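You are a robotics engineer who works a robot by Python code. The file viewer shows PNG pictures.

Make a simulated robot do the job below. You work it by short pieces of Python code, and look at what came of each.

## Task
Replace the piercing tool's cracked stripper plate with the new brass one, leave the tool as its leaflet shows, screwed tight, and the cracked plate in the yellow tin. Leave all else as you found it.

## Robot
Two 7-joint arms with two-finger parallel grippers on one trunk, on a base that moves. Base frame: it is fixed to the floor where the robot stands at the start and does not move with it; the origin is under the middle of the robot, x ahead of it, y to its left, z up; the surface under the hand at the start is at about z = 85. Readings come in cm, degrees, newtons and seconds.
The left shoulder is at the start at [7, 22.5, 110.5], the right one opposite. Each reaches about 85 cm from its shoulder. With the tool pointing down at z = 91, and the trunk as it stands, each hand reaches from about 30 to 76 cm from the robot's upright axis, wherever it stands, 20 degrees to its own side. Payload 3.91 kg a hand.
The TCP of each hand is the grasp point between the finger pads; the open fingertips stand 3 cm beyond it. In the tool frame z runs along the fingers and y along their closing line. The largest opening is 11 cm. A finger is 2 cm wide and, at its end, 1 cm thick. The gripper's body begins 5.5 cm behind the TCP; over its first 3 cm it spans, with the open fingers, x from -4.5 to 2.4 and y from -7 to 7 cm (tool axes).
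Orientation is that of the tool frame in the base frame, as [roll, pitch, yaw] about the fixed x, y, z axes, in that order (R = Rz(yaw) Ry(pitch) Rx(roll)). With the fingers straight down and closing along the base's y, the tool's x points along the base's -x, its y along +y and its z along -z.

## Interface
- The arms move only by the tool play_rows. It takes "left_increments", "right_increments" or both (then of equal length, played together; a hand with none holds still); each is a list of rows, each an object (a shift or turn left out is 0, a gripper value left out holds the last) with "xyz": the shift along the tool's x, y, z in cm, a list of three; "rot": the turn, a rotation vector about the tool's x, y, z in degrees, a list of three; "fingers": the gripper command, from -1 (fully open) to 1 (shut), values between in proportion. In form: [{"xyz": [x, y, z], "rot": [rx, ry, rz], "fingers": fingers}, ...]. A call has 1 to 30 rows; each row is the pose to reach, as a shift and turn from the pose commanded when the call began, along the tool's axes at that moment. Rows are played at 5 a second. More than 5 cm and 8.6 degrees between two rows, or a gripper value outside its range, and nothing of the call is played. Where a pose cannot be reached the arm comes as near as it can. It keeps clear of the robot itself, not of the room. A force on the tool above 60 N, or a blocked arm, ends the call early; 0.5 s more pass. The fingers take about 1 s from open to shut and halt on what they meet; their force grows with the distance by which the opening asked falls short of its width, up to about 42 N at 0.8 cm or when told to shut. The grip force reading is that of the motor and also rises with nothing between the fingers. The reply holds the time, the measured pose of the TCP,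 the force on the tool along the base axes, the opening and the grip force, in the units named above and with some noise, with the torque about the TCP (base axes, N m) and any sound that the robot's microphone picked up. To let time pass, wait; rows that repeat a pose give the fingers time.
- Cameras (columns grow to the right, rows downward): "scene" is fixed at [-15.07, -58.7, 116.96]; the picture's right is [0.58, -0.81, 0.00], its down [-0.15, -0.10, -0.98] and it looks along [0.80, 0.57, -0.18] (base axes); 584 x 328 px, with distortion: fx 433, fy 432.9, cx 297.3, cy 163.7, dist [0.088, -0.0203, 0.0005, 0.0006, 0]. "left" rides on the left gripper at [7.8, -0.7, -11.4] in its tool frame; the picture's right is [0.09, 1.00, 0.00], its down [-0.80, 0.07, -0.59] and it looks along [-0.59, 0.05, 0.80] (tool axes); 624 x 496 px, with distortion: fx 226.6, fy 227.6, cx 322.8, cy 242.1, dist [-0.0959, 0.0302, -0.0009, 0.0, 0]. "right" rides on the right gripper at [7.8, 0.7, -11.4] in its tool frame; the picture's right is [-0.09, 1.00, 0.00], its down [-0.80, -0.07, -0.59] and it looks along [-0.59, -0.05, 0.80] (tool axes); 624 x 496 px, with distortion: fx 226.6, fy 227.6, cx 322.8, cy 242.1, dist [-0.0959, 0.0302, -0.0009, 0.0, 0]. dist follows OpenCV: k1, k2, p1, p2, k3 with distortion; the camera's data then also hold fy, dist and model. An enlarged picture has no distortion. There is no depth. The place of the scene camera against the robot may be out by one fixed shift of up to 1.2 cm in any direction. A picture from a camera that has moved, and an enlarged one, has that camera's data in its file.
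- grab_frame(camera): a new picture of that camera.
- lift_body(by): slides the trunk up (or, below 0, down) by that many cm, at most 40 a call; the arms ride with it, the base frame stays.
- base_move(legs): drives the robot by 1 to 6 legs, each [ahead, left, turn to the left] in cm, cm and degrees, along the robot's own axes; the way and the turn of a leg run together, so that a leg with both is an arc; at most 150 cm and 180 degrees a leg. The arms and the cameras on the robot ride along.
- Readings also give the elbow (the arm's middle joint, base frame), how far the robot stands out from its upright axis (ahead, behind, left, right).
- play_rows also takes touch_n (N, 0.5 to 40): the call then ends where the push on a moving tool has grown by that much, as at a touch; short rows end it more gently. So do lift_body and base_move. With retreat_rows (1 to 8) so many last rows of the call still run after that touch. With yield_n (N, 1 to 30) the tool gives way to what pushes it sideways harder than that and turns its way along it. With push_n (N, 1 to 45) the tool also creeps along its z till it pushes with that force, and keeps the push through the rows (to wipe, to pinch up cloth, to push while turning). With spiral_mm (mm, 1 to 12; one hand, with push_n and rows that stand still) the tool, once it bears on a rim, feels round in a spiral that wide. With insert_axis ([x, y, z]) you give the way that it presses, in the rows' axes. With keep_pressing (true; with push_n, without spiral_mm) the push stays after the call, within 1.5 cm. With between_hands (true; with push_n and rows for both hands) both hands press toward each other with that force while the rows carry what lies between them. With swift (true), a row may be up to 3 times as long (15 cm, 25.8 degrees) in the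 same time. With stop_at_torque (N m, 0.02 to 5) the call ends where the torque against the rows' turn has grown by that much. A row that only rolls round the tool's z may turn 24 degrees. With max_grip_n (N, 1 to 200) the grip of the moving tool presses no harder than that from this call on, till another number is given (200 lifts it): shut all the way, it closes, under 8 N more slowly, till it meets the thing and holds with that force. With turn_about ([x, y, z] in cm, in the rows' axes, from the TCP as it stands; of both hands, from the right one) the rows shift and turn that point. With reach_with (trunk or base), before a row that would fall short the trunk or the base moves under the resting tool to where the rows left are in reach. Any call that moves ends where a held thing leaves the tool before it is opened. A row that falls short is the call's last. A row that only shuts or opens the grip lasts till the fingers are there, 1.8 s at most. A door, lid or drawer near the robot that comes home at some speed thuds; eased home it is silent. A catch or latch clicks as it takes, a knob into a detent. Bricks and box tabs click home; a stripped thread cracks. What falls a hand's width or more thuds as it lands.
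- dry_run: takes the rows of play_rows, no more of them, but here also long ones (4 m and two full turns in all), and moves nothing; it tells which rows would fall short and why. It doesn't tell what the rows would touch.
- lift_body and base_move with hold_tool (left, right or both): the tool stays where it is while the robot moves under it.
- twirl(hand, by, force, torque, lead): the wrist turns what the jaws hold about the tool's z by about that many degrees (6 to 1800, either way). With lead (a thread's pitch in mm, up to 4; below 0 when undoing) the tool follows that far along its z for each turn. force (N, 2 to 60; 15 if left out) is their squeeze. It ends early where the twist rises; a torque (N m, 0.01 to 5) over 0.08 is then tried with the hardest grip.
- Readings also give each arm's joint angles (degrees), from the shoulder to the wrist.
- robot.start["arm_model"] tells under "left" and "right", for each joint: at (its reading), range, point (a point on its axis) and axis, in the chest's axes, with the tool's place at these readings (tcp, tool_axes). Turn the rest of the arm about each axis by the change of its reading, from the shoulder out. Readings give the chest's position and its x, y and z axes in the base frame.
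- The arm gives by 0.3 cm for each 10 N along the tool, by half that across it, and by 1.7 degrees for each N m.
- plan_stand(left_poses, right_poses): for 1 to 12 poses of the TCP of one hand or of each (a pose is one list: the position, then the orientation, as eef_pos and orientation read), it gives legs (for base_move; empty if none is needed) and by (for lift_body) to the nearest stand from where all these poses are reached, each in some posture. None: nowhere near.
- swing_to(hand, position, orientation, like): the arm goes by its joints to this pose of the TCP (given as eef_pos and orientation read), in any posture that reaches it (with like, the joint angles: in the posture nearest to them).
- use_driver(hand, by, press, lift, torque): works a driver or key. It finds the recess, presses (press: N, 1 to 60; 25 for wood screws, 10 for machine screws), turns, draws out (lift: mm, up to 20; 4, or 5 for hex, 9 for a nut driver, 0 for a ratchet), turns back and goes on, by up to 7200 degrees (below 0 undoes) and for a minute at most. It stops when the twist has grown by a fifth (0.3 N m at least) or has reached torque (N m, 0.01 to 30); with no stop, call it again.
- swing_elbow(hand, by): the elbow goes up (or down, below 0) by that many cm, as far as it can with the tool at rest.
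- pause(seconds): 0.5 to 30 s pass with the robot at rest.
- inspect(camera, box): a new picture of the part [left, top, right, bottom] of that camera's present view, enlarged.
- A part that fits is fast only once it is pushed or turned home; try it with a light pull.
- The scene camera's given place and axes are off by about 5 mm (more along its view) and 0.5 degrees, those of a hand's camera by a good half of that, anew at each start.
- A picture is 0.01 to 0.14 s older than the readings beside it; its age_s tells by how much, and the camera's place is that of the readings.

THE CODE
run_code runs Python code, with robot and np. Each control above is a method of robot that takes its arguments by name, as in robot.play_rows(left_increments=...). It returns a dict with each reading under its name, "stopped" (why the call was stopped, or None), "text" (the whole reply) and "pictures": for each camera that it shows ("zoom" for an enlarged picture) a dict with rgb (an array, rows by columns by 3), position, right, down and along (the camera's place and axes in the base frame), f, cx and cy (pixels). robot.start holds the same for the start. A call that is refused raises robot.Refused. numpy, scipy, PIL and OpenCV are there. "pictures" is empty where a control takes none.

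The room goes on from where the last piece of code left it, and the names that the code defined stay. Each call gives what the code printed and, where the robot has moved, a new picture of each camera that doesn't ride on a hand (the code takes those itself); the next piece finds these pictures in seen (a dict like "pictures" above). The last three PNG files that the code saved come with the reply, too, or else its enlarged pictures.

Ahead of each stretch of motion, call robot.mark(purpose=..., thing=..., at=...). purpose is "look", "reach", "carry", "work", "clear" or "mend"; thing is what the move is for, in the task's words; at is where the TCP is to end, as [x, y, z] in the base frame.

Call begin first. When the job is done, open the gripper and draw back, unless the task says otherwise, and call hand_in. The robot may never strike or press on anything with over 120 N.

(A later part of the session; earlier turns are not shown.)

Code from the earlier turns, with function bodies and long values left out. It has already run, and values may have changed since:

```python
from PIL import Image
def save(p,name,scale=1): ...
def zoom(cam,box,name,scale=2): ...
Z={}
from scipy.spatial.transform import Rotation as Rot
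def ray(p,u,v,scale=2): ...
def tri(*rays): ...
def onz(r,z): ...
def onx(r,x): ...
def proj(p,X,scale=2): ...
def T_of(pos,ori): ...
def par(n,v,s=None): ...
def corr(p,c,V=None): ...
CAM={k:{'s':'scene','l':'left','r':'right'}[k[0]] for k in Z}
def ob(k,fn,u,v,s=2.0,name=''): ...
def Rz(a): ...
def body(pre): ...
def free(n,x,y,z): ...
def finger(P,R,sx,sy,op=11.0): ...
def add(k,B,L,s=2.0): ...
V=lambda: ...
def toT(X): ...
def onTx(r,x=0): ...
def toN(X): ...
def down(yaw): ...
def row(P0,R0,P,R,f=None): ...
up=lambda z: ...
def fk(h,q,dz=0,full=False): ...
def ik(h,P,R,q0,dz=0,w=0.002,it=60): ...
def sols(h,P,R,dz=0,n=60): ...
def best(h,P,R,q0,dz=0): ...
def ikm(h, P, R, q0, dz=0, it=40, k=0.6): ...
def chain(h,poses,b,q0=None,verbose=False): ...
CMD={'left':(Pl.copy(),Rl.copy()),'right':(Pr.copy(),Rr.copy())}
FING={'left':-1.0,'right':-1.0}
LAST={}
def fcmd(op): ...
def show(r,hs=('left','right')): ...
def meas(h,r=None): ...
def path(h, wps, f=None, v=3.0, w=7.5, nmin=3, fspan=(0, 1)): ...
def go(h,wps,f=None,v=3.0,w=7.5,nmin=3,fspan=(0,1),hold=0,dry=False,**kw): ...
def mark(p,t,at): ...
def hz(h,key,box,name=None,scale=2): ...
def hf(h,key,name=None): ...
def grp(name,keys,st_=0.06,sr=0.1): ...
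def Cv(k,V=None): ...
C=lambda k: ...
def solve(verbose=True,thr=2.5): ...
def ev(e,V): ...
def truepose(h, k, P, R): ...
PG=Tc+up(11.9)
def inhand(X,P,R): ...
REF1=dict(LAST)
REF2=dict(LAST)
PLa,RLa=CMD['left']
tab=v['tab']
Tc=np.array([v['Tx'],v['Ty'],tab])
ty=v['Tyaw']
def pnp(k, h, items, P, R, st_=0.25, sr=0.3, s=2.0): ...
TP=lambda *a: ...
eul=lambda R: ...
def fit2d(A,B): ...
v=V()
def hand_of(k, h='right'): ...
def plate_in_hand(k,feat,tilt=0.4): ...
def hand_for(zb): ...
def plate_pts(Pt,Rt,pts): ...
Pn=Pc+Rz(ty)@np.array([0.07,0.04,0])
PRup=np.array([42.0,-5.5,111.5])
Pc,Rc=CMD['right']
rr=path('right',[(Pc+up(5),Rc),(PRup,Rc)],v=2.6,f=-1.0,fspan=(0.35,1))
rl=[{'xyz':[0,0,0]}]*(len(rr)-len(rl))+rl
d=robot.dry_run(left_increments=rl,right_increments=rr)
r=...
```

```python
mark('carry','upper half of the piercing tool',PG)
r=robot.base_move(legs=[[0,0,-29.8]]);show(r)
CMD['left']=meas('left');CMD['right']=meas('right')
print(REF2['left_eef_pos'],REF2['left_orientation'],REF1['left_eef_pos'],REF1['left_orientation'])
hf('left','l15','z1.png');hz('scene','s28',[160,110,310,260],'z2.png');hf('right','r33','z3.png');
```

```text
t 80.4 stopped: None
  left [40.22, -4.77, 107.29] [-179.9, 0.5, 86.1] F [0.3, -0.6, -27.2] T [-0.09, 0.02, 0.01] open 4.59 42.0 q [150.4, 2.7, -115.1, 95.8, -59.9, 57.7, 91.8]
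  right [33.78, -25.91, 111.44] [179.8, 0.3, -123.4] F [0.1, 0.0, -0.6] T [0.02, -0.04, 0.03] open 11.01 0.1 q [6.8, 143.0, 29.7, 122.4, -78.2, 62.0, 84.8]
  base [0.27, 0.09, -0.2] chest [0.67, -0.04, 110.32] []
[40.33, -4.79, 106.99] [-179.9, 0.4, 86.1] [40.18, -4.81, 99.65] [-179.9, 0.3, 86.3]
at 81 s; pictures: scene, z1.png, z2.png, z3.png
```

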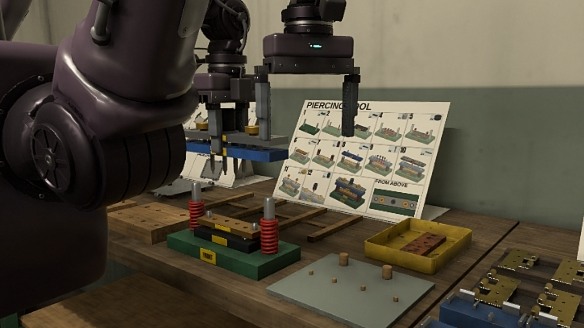

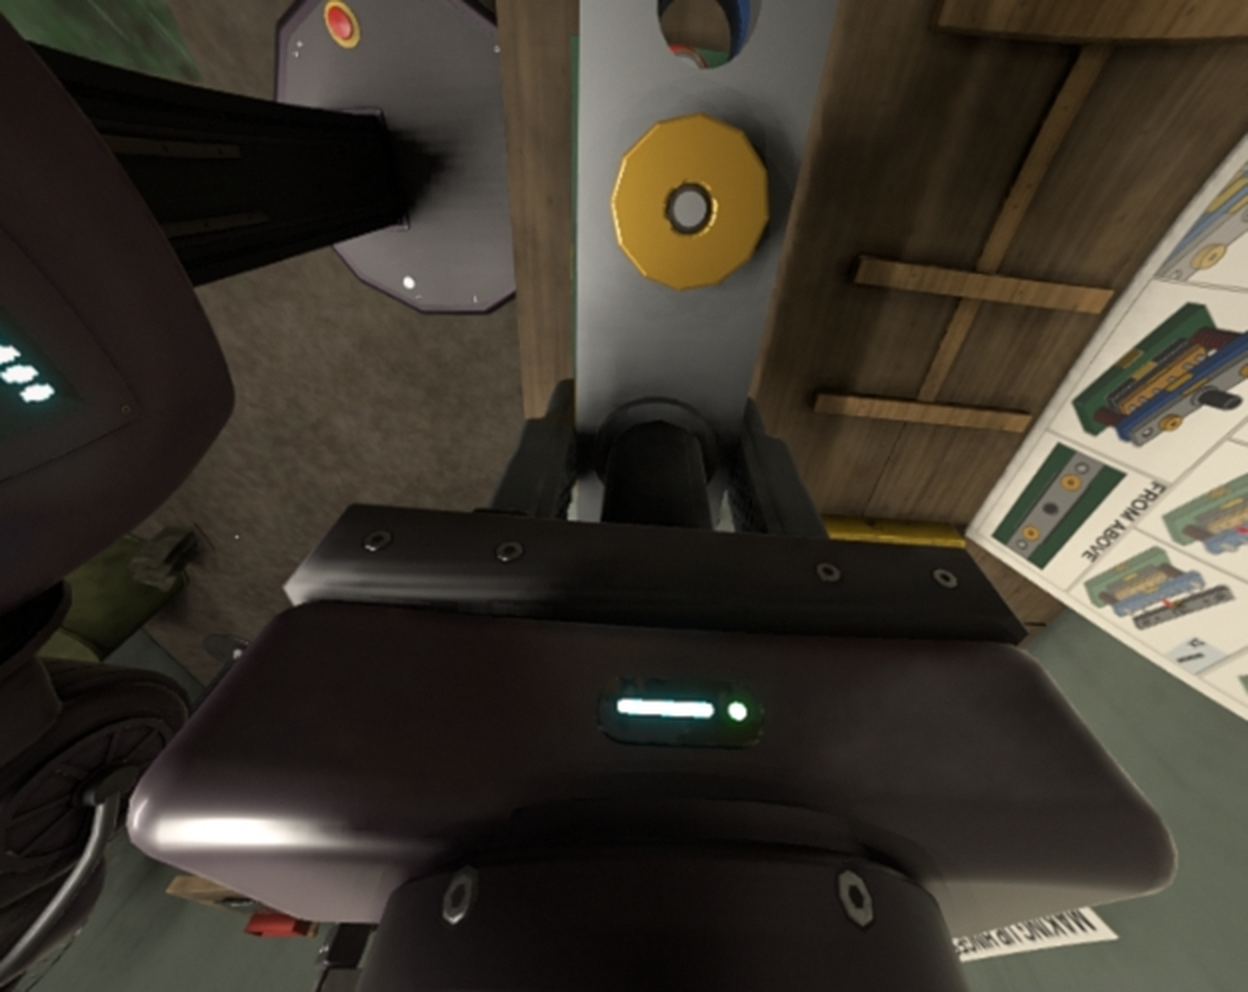

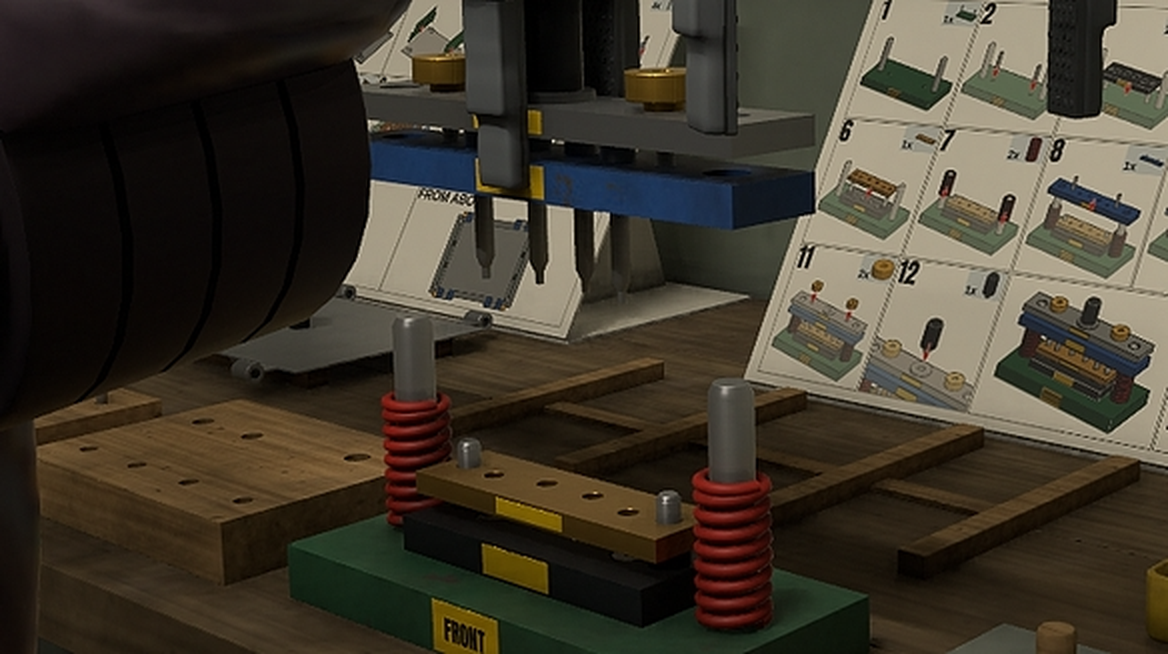

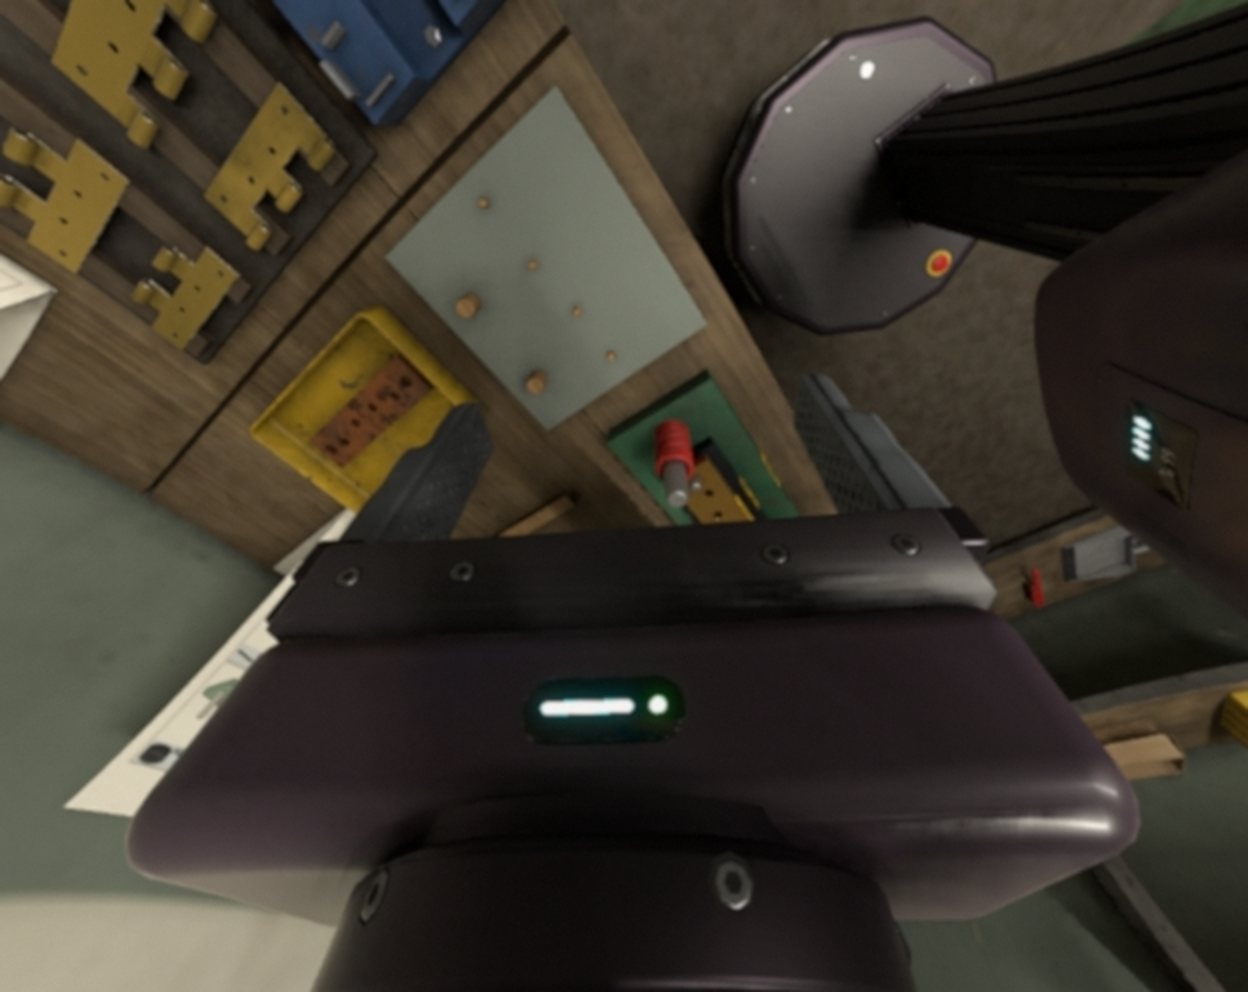

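```python
Pc,Rc=CMD['left']
Rn_=Rot.from_euler('z',0.15,degrees=True).as_matrix()@Rc
r=go('left',[(Pc+np.array([0.05,0,-6.0]),Rn_)],v=1.0)
hz('left','l16',[290,0,410,60],'z1.png',2);hz('scene','s29',[160,130,310,260],'z2.png');hz('right','r34',[310,215,380,270],'z3.png',1)
hf('left','l17');hz('left','l18',[400,120,624,280]);hz('scene','s30',[215,180,305,240]);hz('scene','s31',[160,170,250,230]);
```

```text
t 82.8 stopped: None
  left [40.2, -4.88, 101.22] [-179.9, 0.5, 86.1] F [-0.2, 0.9, -27.7] T [-0.06, -0.03, -0.02] open 4.59 41.8 q [143.1, 3.6, -114.7, 100.6, -57.6, 48.0, 95.9]
  base [0.27, 0.08, -0.2] chest [0.66, -0.22, 110.25] ["left joints allow a turn about the tool's z of: [300.0, -80.0]"]
at 83 s; pictures: scene, z1.png, z2.png, z3.png
```

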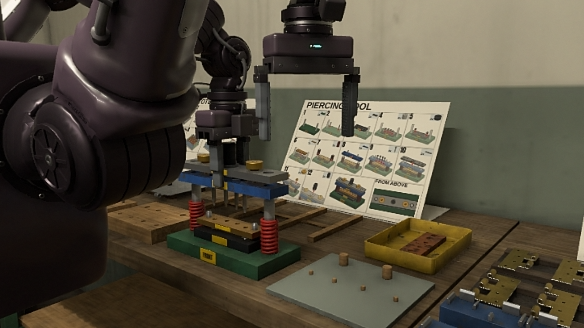

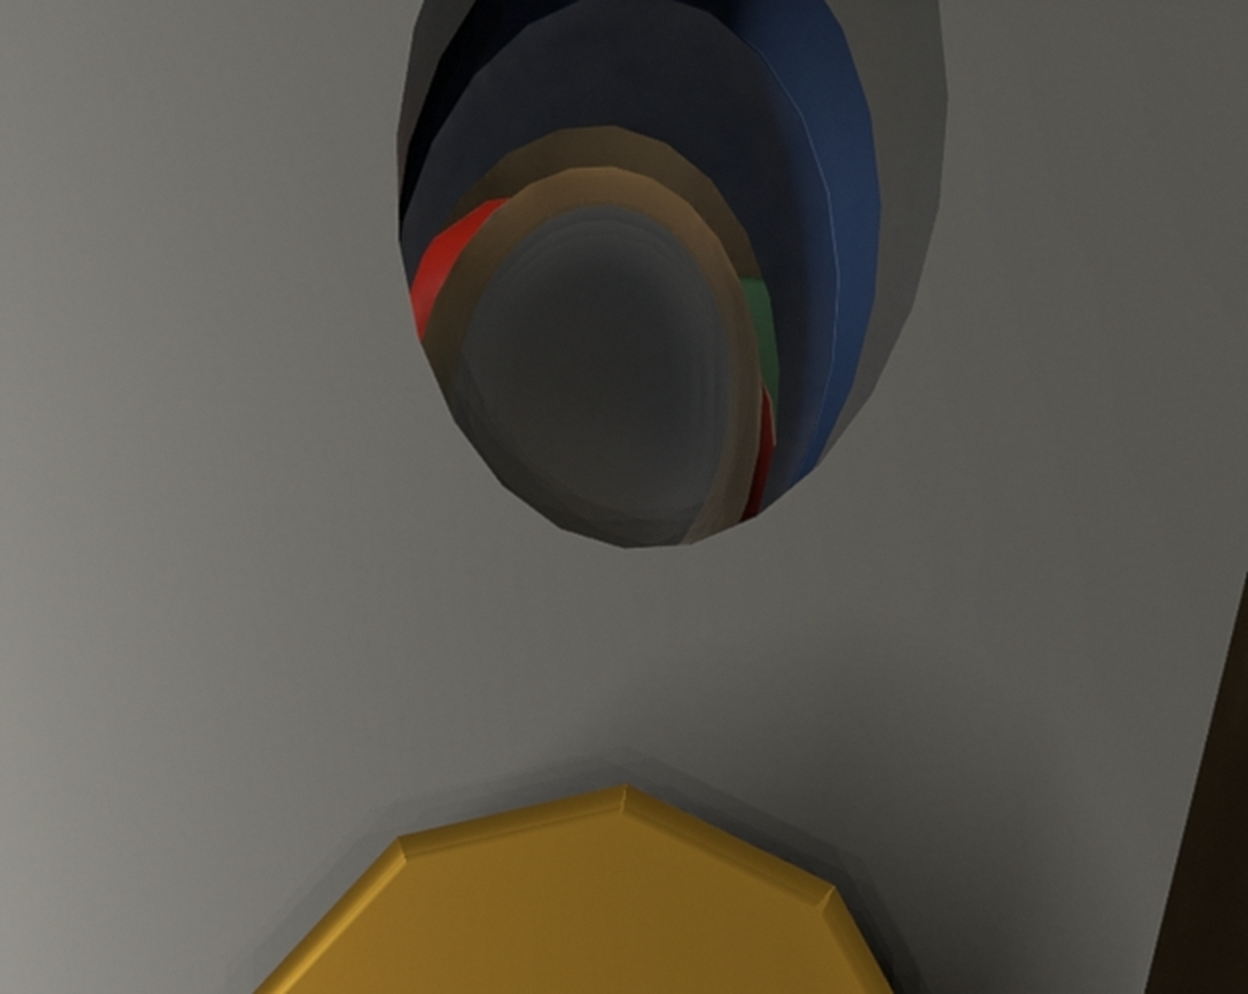

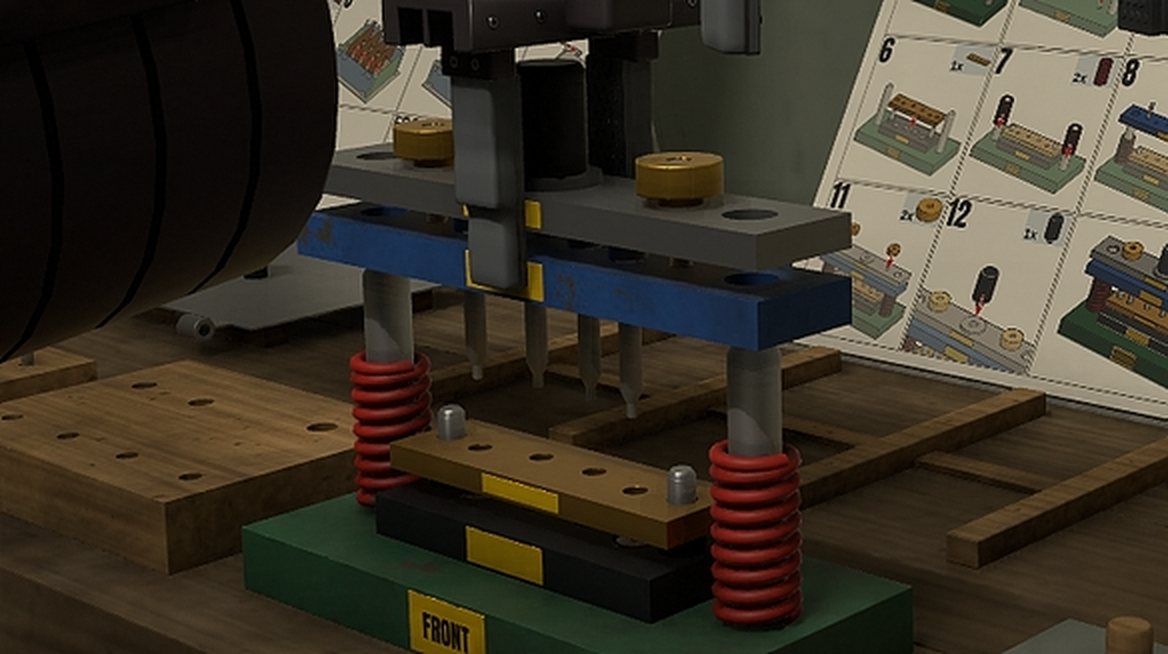

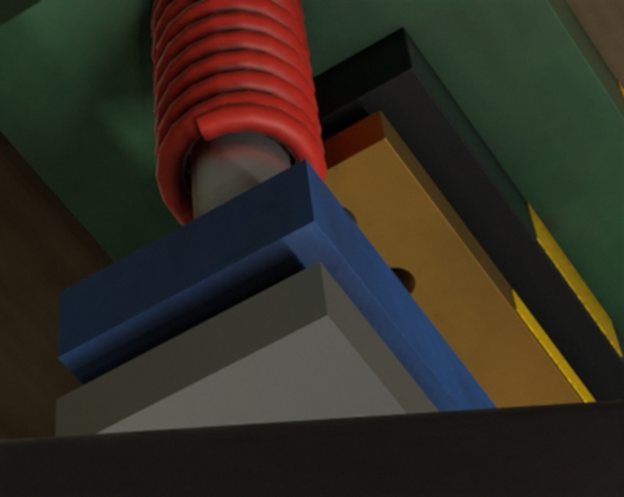

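```python
Pc,Rc=CMD['left'];Pn=Pc+np.array([0.02,0.03,0])
r=go('left',[(Pn+up(-1.0),Rc),(Pn+up(-4.4),Rc)],v=0.25,touch_n=14)
hz('scene','s32',[150,155,320,285],'z1.png');hz('scene','s33',[170,190,270,250],'z2.png');
```

```text
t 87.5 stopped: None
  left [40.39, -4.84, 97.03] [-180.0, 0.3, 86.3] F [2.5, 2.9, -20.6] T [0.09, -0.03, 0.12] open 4.59 42.2 q [138.1, 2.9, -115.6, 102.4, -56.3, 41.9, 98.0]
  base [0.27, 0.08, -0.2] chest [0.52, -0.11, 110.24] ["left joints allow a turn about the tool's z of: [210.0, -80.0]"]
at 87 s; pictures: scene, z1.png, z2.png
```

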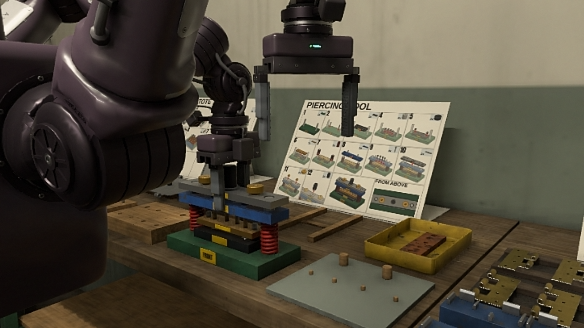

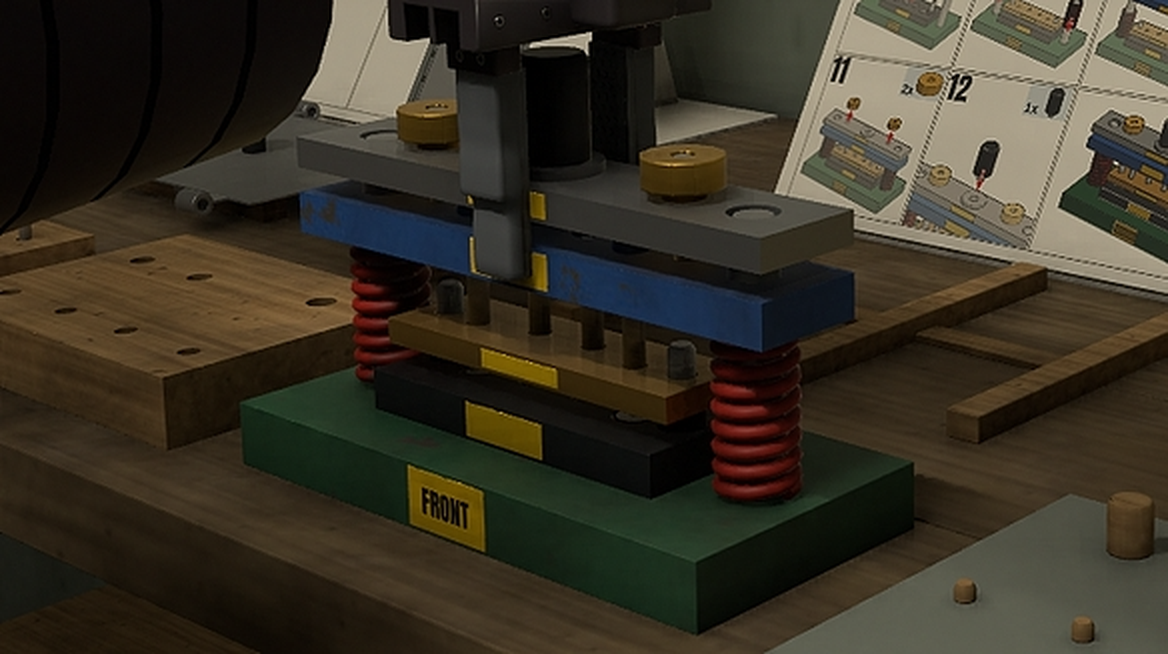

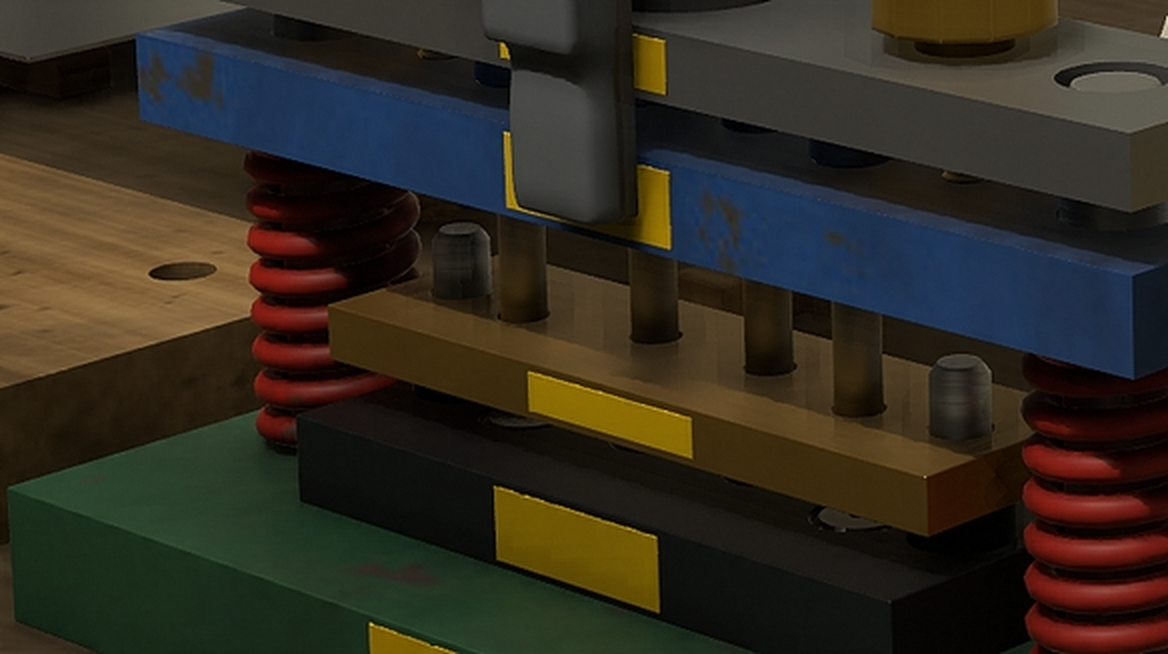

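```python
Pc,Rc=CMD['left']
r=go('left',[(Pc+up(-0.4),Rc)],v=0.2)
r=robot.play_rows(left_increments=[{'fingers':fcmd(6.0)}]);show(r,('left',));FING['left']=fcmd(6.0)
Pm,Rm=meas('left');CMD['left']=(Pm,Rm)
ey=Rz(ty)[:,1];RL=down(90+ty)
off=np.array([-0.05,-0.12,0.0])   # reading minus true place, seen at this hand so far
NR=Tc-ey*v['ny']+up(15.6)+off
mark('reach','right nut',NR)
r=go('left',[(Pm+up(3.6)-ey*0.6,RL),(NR+up(0.3)+ey*1.5,RL),(NR,RL)],v=1.6)
hz('left','l19',[200,60,460,290],'z1.png');hz('scene','s34',[185,160,300,225],'z2.png');
```

```text
t 89.2 stopped: None
  left [40.39, -4.84, 97.03] [179.9, 0.3, 86.3] F [2.2, 2.6, -10.8] T [0.3, 0.06, 0.16] open 4.59 42.4 q [138.1, 2.7, -115.8, 102.2, -56.1, 42.0, 97.9]
  base [0.27, 0.08, -0.2] chest [0.53, -0.04, 110.37] ["left joints allow a turn about the tool's z of: [210.0, -80.0]"]
t 91.7 stopped: None
  left [40.39, -4.85, 97.01] [180.0, 0.6, 86.3] F [-0.2, -0.8, -0.1] T [0.0, 0.01, -0.01] open 5.99 0.1 q [137.7, 3.1, -115.7, 102.3, -56.2, 41.5, 97.8]
  base [0.27, 0.08, -0.2] chest [0.28, -0.13, 110.3] ["left joints allow a turn about the tool's z of: [220.0, -80.0]"]
t 93.7 stopped: None
  left [39.84, -11.22, 99.91] [-179.5, 0.0, 86.4] F [0.6, 0.1, 0.8] T [-0.01, 0.02, 0.01] open 5.99 0.2 q [140.0, -7.5, -113.2, 90.4, -57.4, 49.4, 98.8]
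  base [0.27, 0.08, -0.2] chest [0.28, -0.26, 110.27] ["left joints allow a turn about the tool's z of: [140.0, -80.0]"]
at 94 s; pictures: scene, z1.png, z2.png
```

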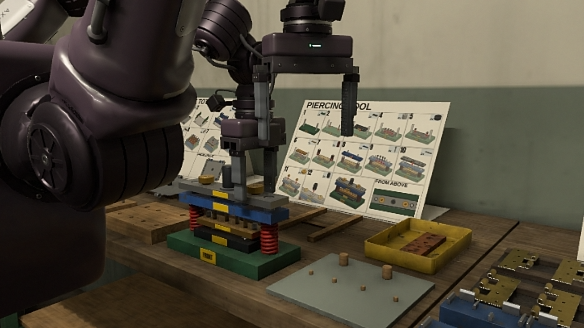

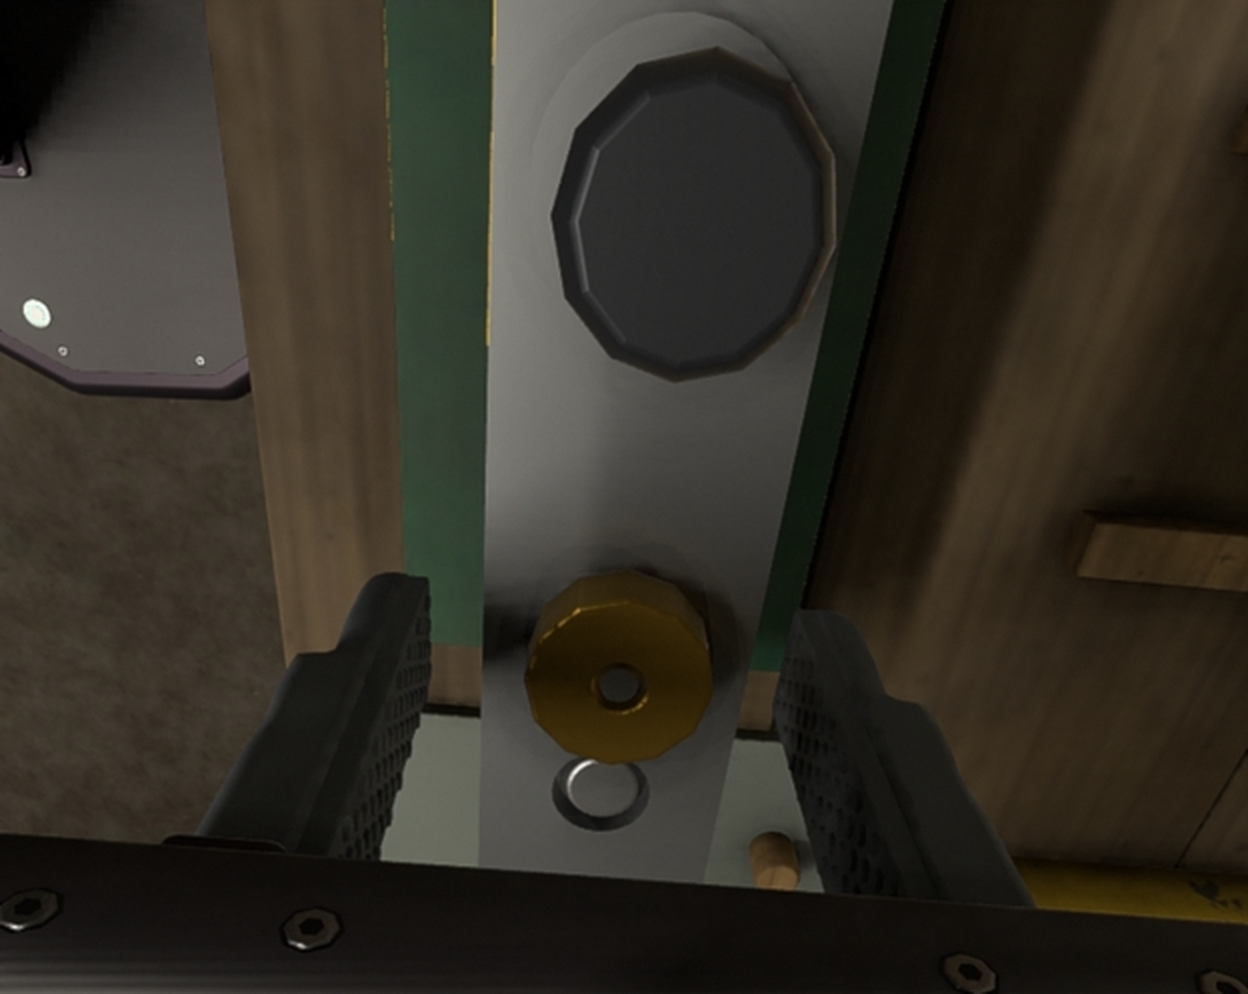

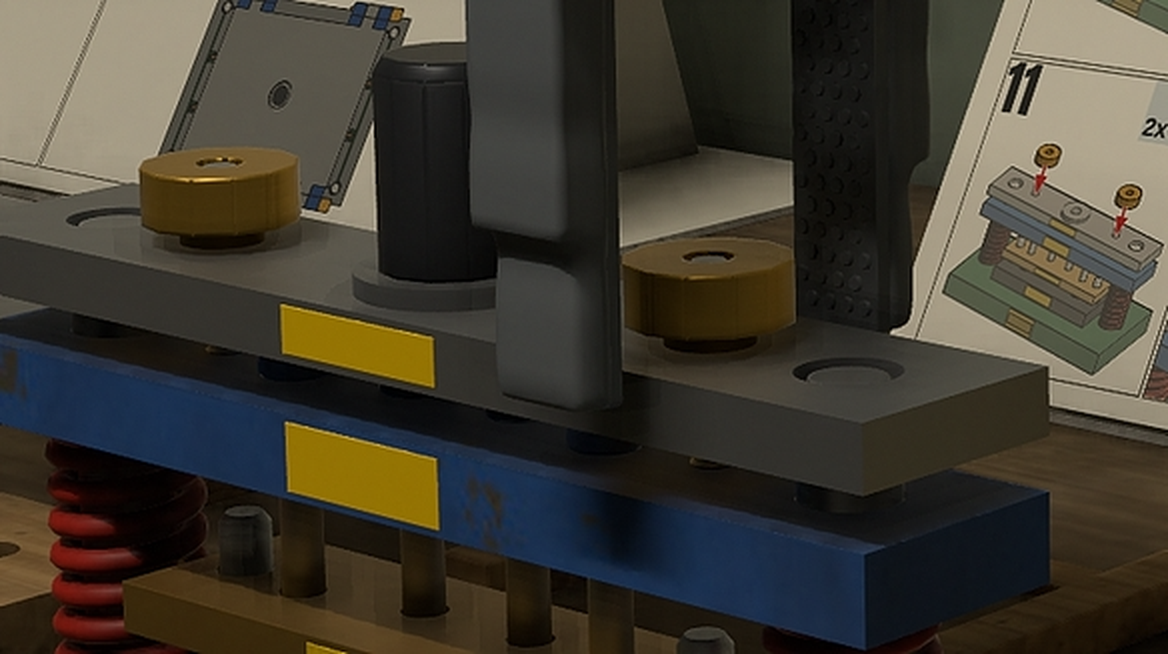

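```python
Pm,Rm=hand_of('l19','left');print(Pm,LAST['left_eef_pos'])
Pt,Rt,_=pnp('l19','left',[(TP(0,'-ny','nz'),620,688),(TP(0,0,'shz'),699,229),(TP(0,'-py','t1'),601,792),(TP('-bW','-bL','bH'),407,643)][:3],Pm,Rm,0.2,0.15)
print(toT(Pt),eul(Rt))
tgt=Tc-ey*v['ny']+up(15.6)
Pc,Rc=CMD['left'];dP=tgt-Pt;print(dP)
r=go('left',[(Pc+dP,Rc)],v=0.5,f=fcmd(5.0),fspan=(0.5,1))
hz('scene','s35',[185,160,300,225],'z2.png');hz('left','l20',[270,170,380,260],'z1.png',1);
```

```text
[ 39.68 -11.31  99.9 ] [39.84, -11.22, 99.91]
pnp corr [ 0.13  0.22  0.05 -0.05 -0.05  0.12] max px 2.098410356642148
[-0.16 -6.58 14.96] [-179.49    0.14   86.3 ]
[0.17 0.2  0.64]
t 94.7 stopped: None
  left [39.97, -10.77, 100.6] [-179.9, -0.2, 86.3] F [-0.3, -0.3, -0.4] T [0.02, -0.02, -0.01] open 5.0 0.0 q [140.9, -7.3, -113.2, 90.3, -57.9, 50.1, 98.2]
  base [0.27, 0.08, -0.2] chest [0.29, -0.24, 110.27] ["left joints allow a turn about the tool's z of: [150.0, -80.0]"]
at 95 s; pictures: scene, z2.png, z1.png
```

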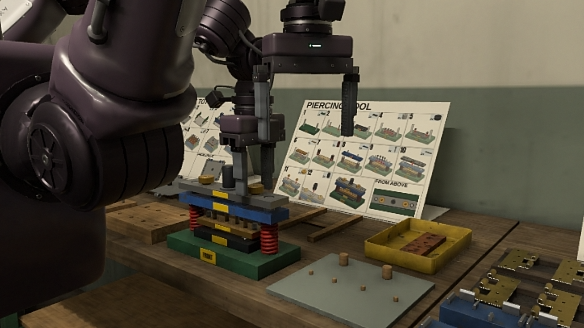

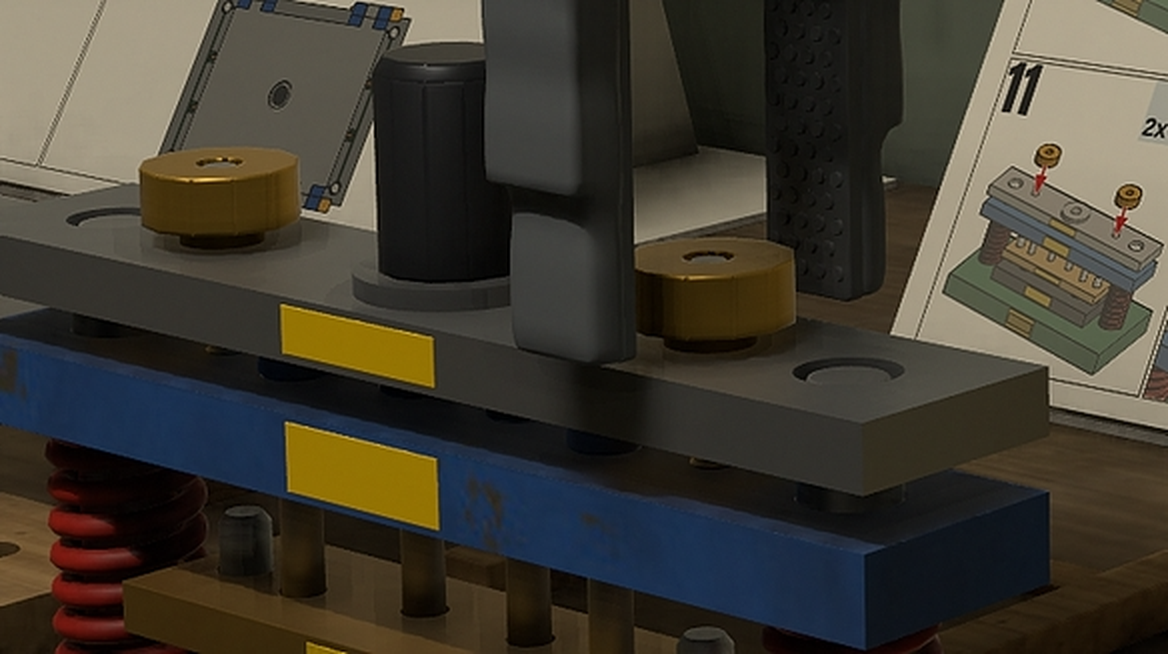

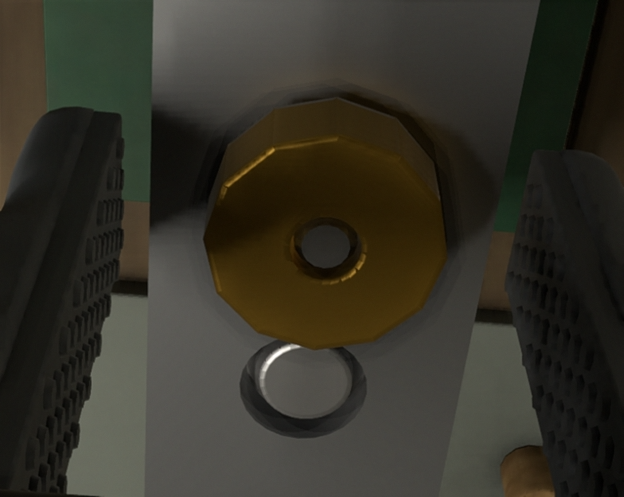

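```python
mark('work','right nut',tgt)
r=robot.twirl(hand='left',by=30,force=15,torque=0.25);show(r,('left',))
hz('scene','s36',[185,160,300,225],'z2.png');hz('left','l21',[270,170,380,260],'z1.png',1);
```

```text
t 101.1 stopped: None
  left [39.97, -10.95, 100.64] [-179.8, -0.3, 56.5] F [0.4, 0.2, -0.6] T [-0.02, 0.03, 0.03] open 4.49 0.0 q [137.1, -6.8, -109.2, 88.5, -65.3, 47.1, 64.5]
  base [0.27, 0.08, -0.2] chest [0.28, -0.25, 110.26] ['fingers rolled: 30.0', 'strokes: 1']
at 101 s; pictures: scene, z2.png, z1.png
```

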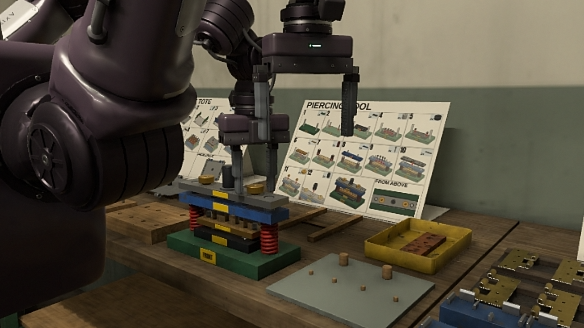

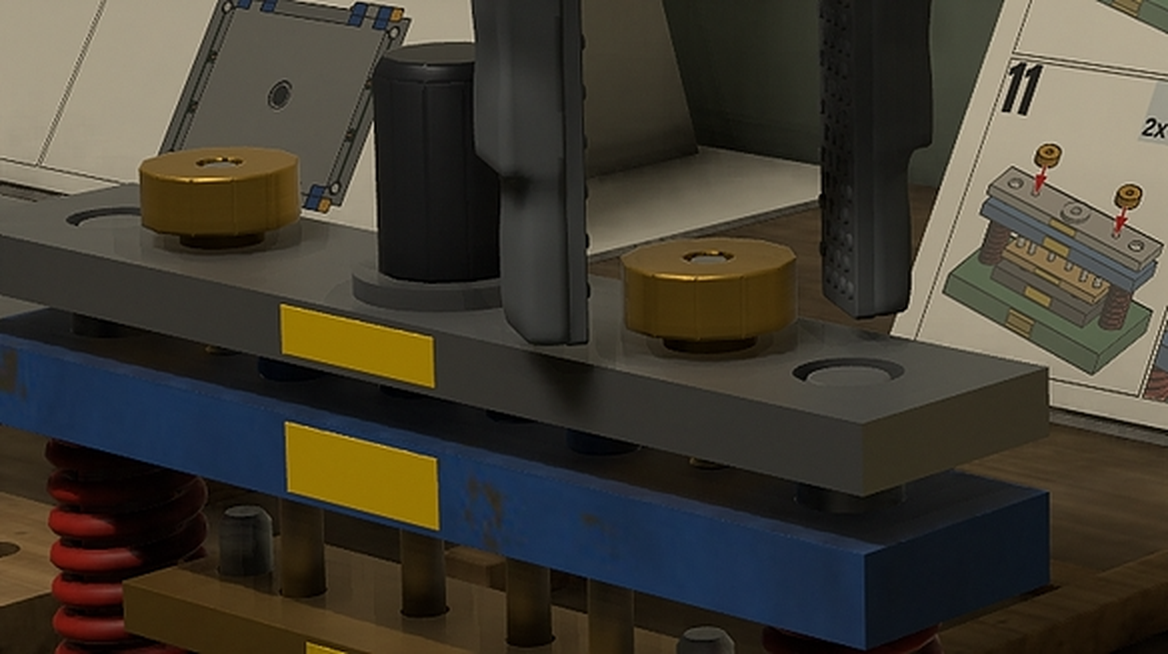

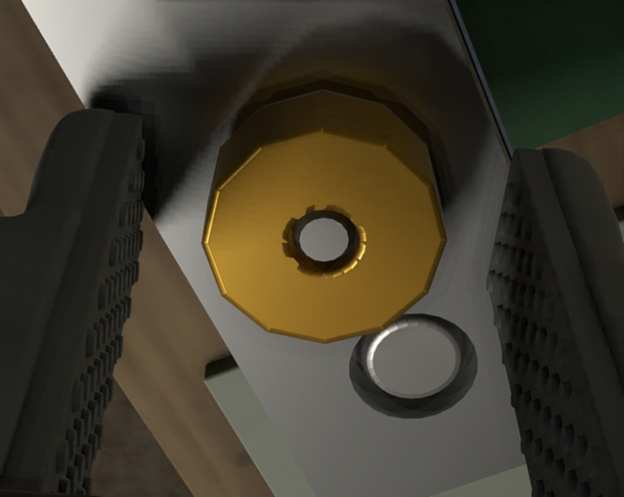

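```python
print(r['text'])
def vang(k,ctr,pts,scale=1,z=13.6):
    c=corr(Z[k],CAM[k]);X0=onz(ray(c,*ctr,scale),tab+z);out=[]
    for uv in pts:
        d=onz(ray(c,*uv,scale),tab+z)-X0;out.append((np.degrees(np.arctan2(d[1],d[0]))%30,np.hypot(d[0],d[1])))
    print(k,np.array(out).T)
vang('l20',(326,245),[(337,137),(272,147),(222,187),(204,238),(316,349),(374,339),(447,255)])
vang('l21',(324,239),[(324,129),(260,143),(217,186),(202,243),(326,343),(382,331),(447,241),(387,143)])
a=Z['s35']['rgb'][100:190,290:420];b=Z['s36']['rgb'][100:190,290:420]
im=np.concatenate([a,b],1).astype(float);Image.fromarray(np.clip(im*1.6,0,255).astype(np.uint8)).resize((260*5,450),Image.LANCZOS).save('z1.png')
```

```text
time: 101.1
left_eef_pos: [39.97, -10.95, 100.64]
left_orientation: [-179.8, -0.3, 56.5]
left_ft_force: [0.4, 0.2, -0.6]
left_mean force: [0.39, 0.53, 0.34]
left_torque: [-0.02, 0.03, 0.03]
left_opening: 4.49
left_grip_force: 0.0
left_joint angles: [137.1, -6.8, -109.2, 88.5, -65.3, 47.1, 64.5]
left_elbow: [27.83, 16.85, 131.56]
right_eef_pos: [33.36, -25.95, 111.41]
right_orientation: [179.9, 0.4, -123.4]
right_ft_force: [-0.1, 0.0, 0.5]
right_mean force: [0.06, 0.01, -0.16]
right_torque: [0.0, -0.03, -0.01]
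right_opening: 11.01
right_grip_force: 0.0
right_joint angles: [6.6, 143.1, 29.7, 122.2, -78.1, 62.0, 84.8]
right_elbow: [5.89, -39.65, 134.78]
trunk travel left (down, up): [-59.9, 34.1]
robot x, y, heading: [0.27, 0.08, -0.2]
stands out: [46.0, 26.5, 28.4, 47.6]
chest position: [0.28, -0.25, 110.26]
chest axes: [[1.0, -0.0053, -0.0029], [0.0053, 1.0, 0.0017], [0.0028, -0.0017, 1.0]]
fingers rolled: 30.0
strokes: 1
l20 [[26.91 27.81 29.42 28.   27.2  26.14 26.36]
 [ 1.41  1.43  1.46  1.48  1.53  1.5   1.48]]
l21 [[2.16 2.53 2.61 4.02 3.13 1.15 0.83 2.05]
 [1.43 1.46 1.45 1.48 1.51 1.52 1.49 1.44]]
at 101 s; pictures: z1.png
```

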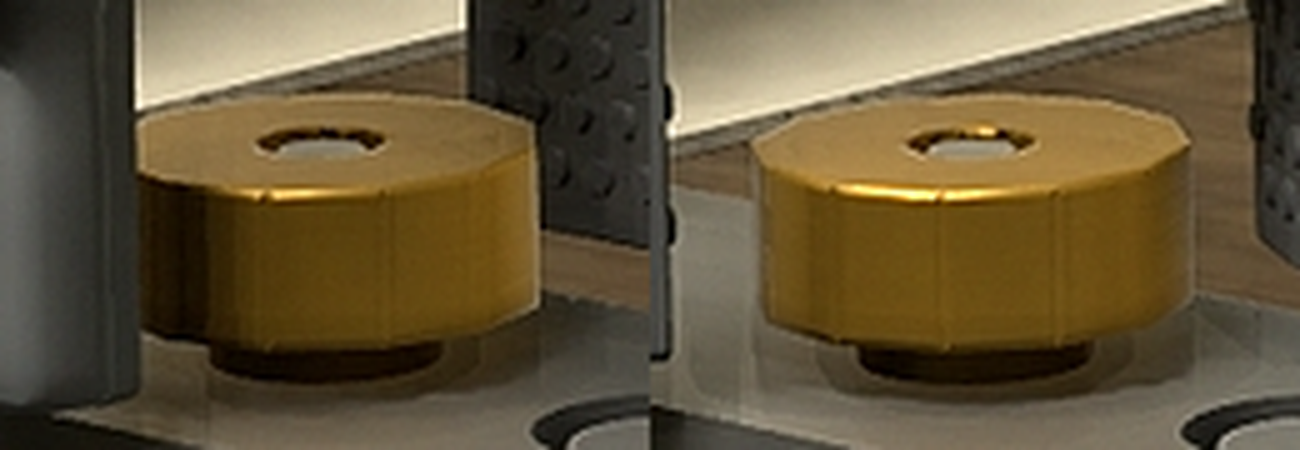

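```python
r=robot.play_rows(left_increments=[{'fingers':1.0}],max_grip_n=200);show(r,('left',));FING['left']=1.0
rows=[{'rot':[0,0,2.5*(i+1)]} for i in range(24)]
r=robot.play_rows(left_increments=rows,stop_at_torque=0.25);show(r,('left',))
hz('left','l22',[270,170,380,260],'z1.png',1);hz('scene','s37',[185,160,300,225],'z2.png');
```

```text
t 102.3 stopped: None
  left [40.02, -10.9, 100.61] [-179.8, -0.1, 56.5] F [0.1, -0.2, 0.3] T [0.06, 0.05, -0.01] open 2.86 42.6 q [137.0, -6.5, -109.1, 88.7, -65.3, 46.9, 64.5]
  base [0.27, 0.08, -0.2] chest [0.32, -0.26, 110.26] ["left joints allow a turn about the tool's z of: [170.0, -110.0]"]
t 108.6 stopped: stopped in row 24 (left hand): the torque grew by the amount asked; the commanded pose is now the measured one
  left [40.07, -10.93, 100.53] [-179.9, 0.1, -3.0] F [0.9, -1.7, -0.1] T [-0.03, -0.03, -0.12] open 2.85 41.6 q [144.7, -8.3, -117.4, 91.7, -49.3, 52.8, 13.6]
  base [0.27, 0.08, -0.2] chest [0.31, -0.29, 110.31] ["left joints allow a turn about the tool's z of: [110.0, -170.0]", 'stopped in row 24 (left hand): the torque grew by the amount asked; the commanded pose is now the measured one']
at 109 s; pictures: scene, z1.png, z2.png
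```

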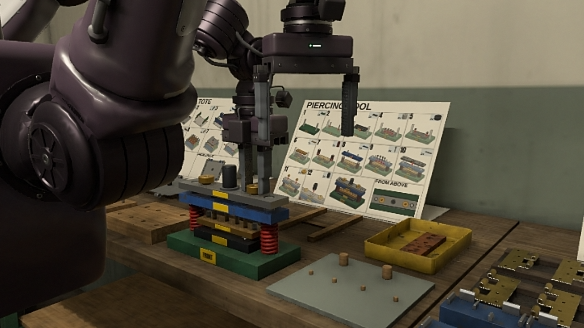

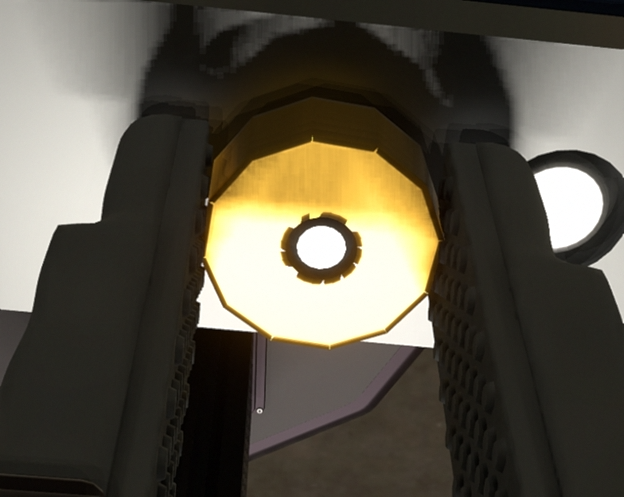

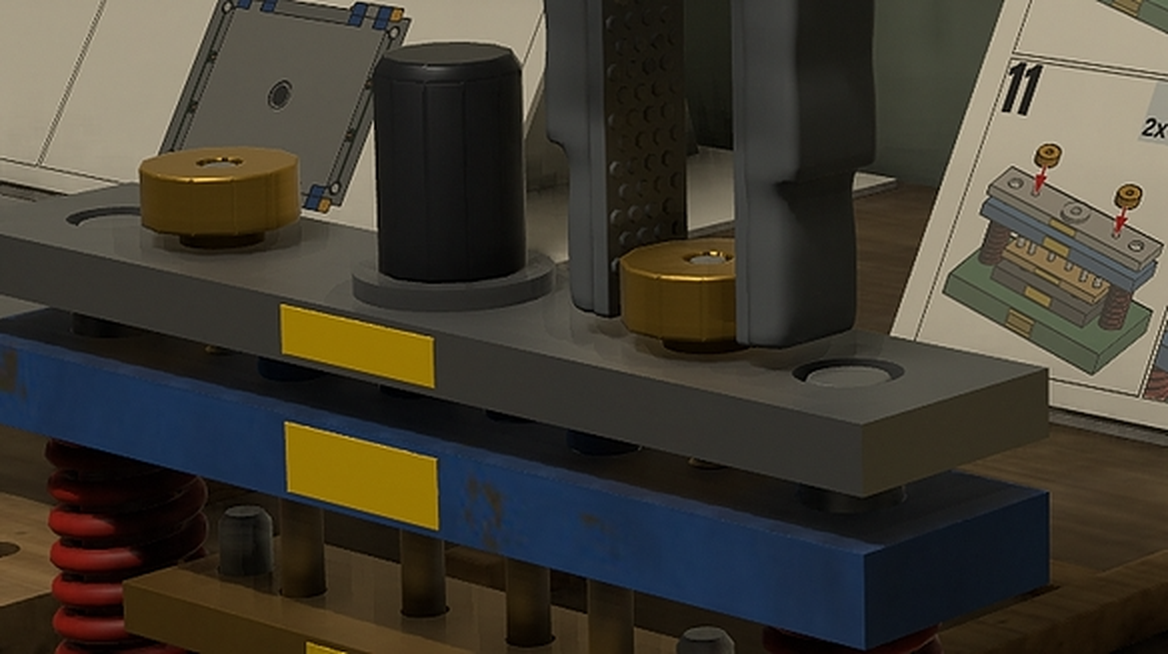

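```python
rows=[{'rot':[0,0,1.0*(i+1)]} for i in range(15)]
r=robot.play_rows(left_increments=rows,stop_at_torque=0.38);show(r,('left',))
hz('left','l23',[270,170,380,260],'z1.png',1);
```

```text
t 112.3 stopped: None
  left [40.05, -10.94, 100.52] [-179.9, 0.3, -17.2] F [2.0, -0.3, -0.6] T [-0.02, -0.02, 0.29] open 2.85 42.1 q [146.5, -9.0, -119.2, 92.2, -45.4, 54.0, 1.7]
  base [0.27, 0.08, -0.2] chest [0.33, -0.25, 110.31] ["left joints allow a turn about the tool's z of: [100.0, -190.0]"]
at 112 s; pictures: scene, z1.png
```

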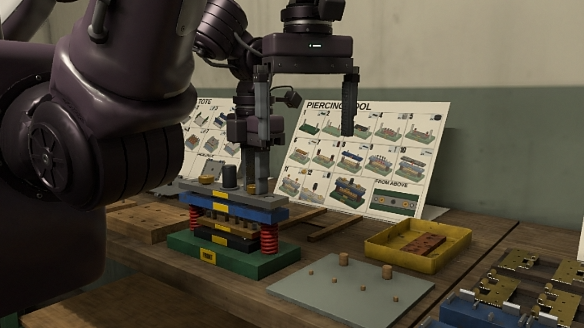

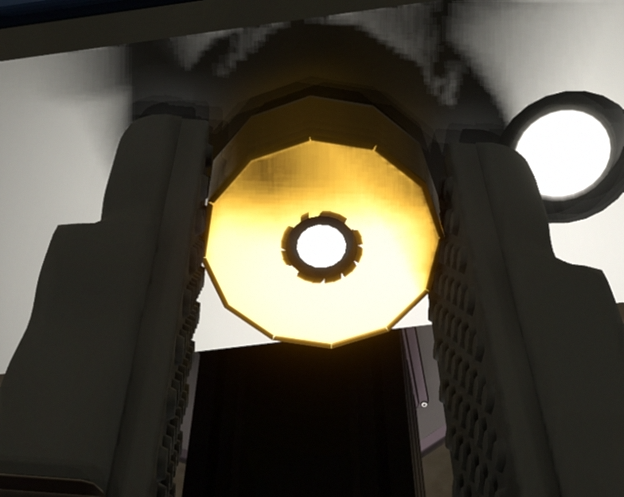

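```python
r=robot.play_rows(left_increments=[{'fingers':fcmd(5.0)}]);show(r,('left',));FING['left']=fcmd(5.0)
Pm,Rm=meas('left');CMD['left']=(Pm,Rm)
SH=Tc+up(17.4)+[0.03,-0.02,0]
mark('reach','shank',SH)
wps=[(Pm+up(3.2),down(10)),(Pm+up(4.8)+ey*1.8,down(40)),(SH+up(2.7)-ey*0.8,down(76)),(SH,RL)]
d=go('left',wps,v=1.5,dry=True)
if 'every row' in d['text']:
    r=go('left',wps,v=1.5)
    hz('left','l24',[200,60,460,290],'z1.png');hz('scene','s38',[185,160,300,225],'z2.png')
```

```text
t 113.2 stopped: None
  left [39.98, -11.06, 100.7] [-179.9, 0.5, -17.6] F [0.4, 0.9, 0.3] T [0.01, -0.01, -0.02] open 5.03 0.1 q [146.6, -9.0, -119.3, 92.2, -45.3, 54.2, 1.3]
  base [0.27, 0.08, -0.2] chest [0.3, -0.26, 110.31] ["left joints allow a turn about the tool's z of: [100.0, -190.0]"]
17 every row is in reach
t 116.9 stopped: None
  left [40.39, -4.37, 102.43] [179.8, -0.2, 86.6] F [0.3, 0.4, 0.2] T [0.02, -0.01, -0.02] open 5.03 0.0 q [137.6, 5.3, -107.9, 97.7, -70.1, 44.7, 89.8]
  base [0.27, 0.08, -0.2] chest [0.34, -0.15, 110.43] ["left joints allow a turn about the tool's z of: [300.0, -80.0]"]
at 117 s; pictures: scene, z1.png, z2.png
```

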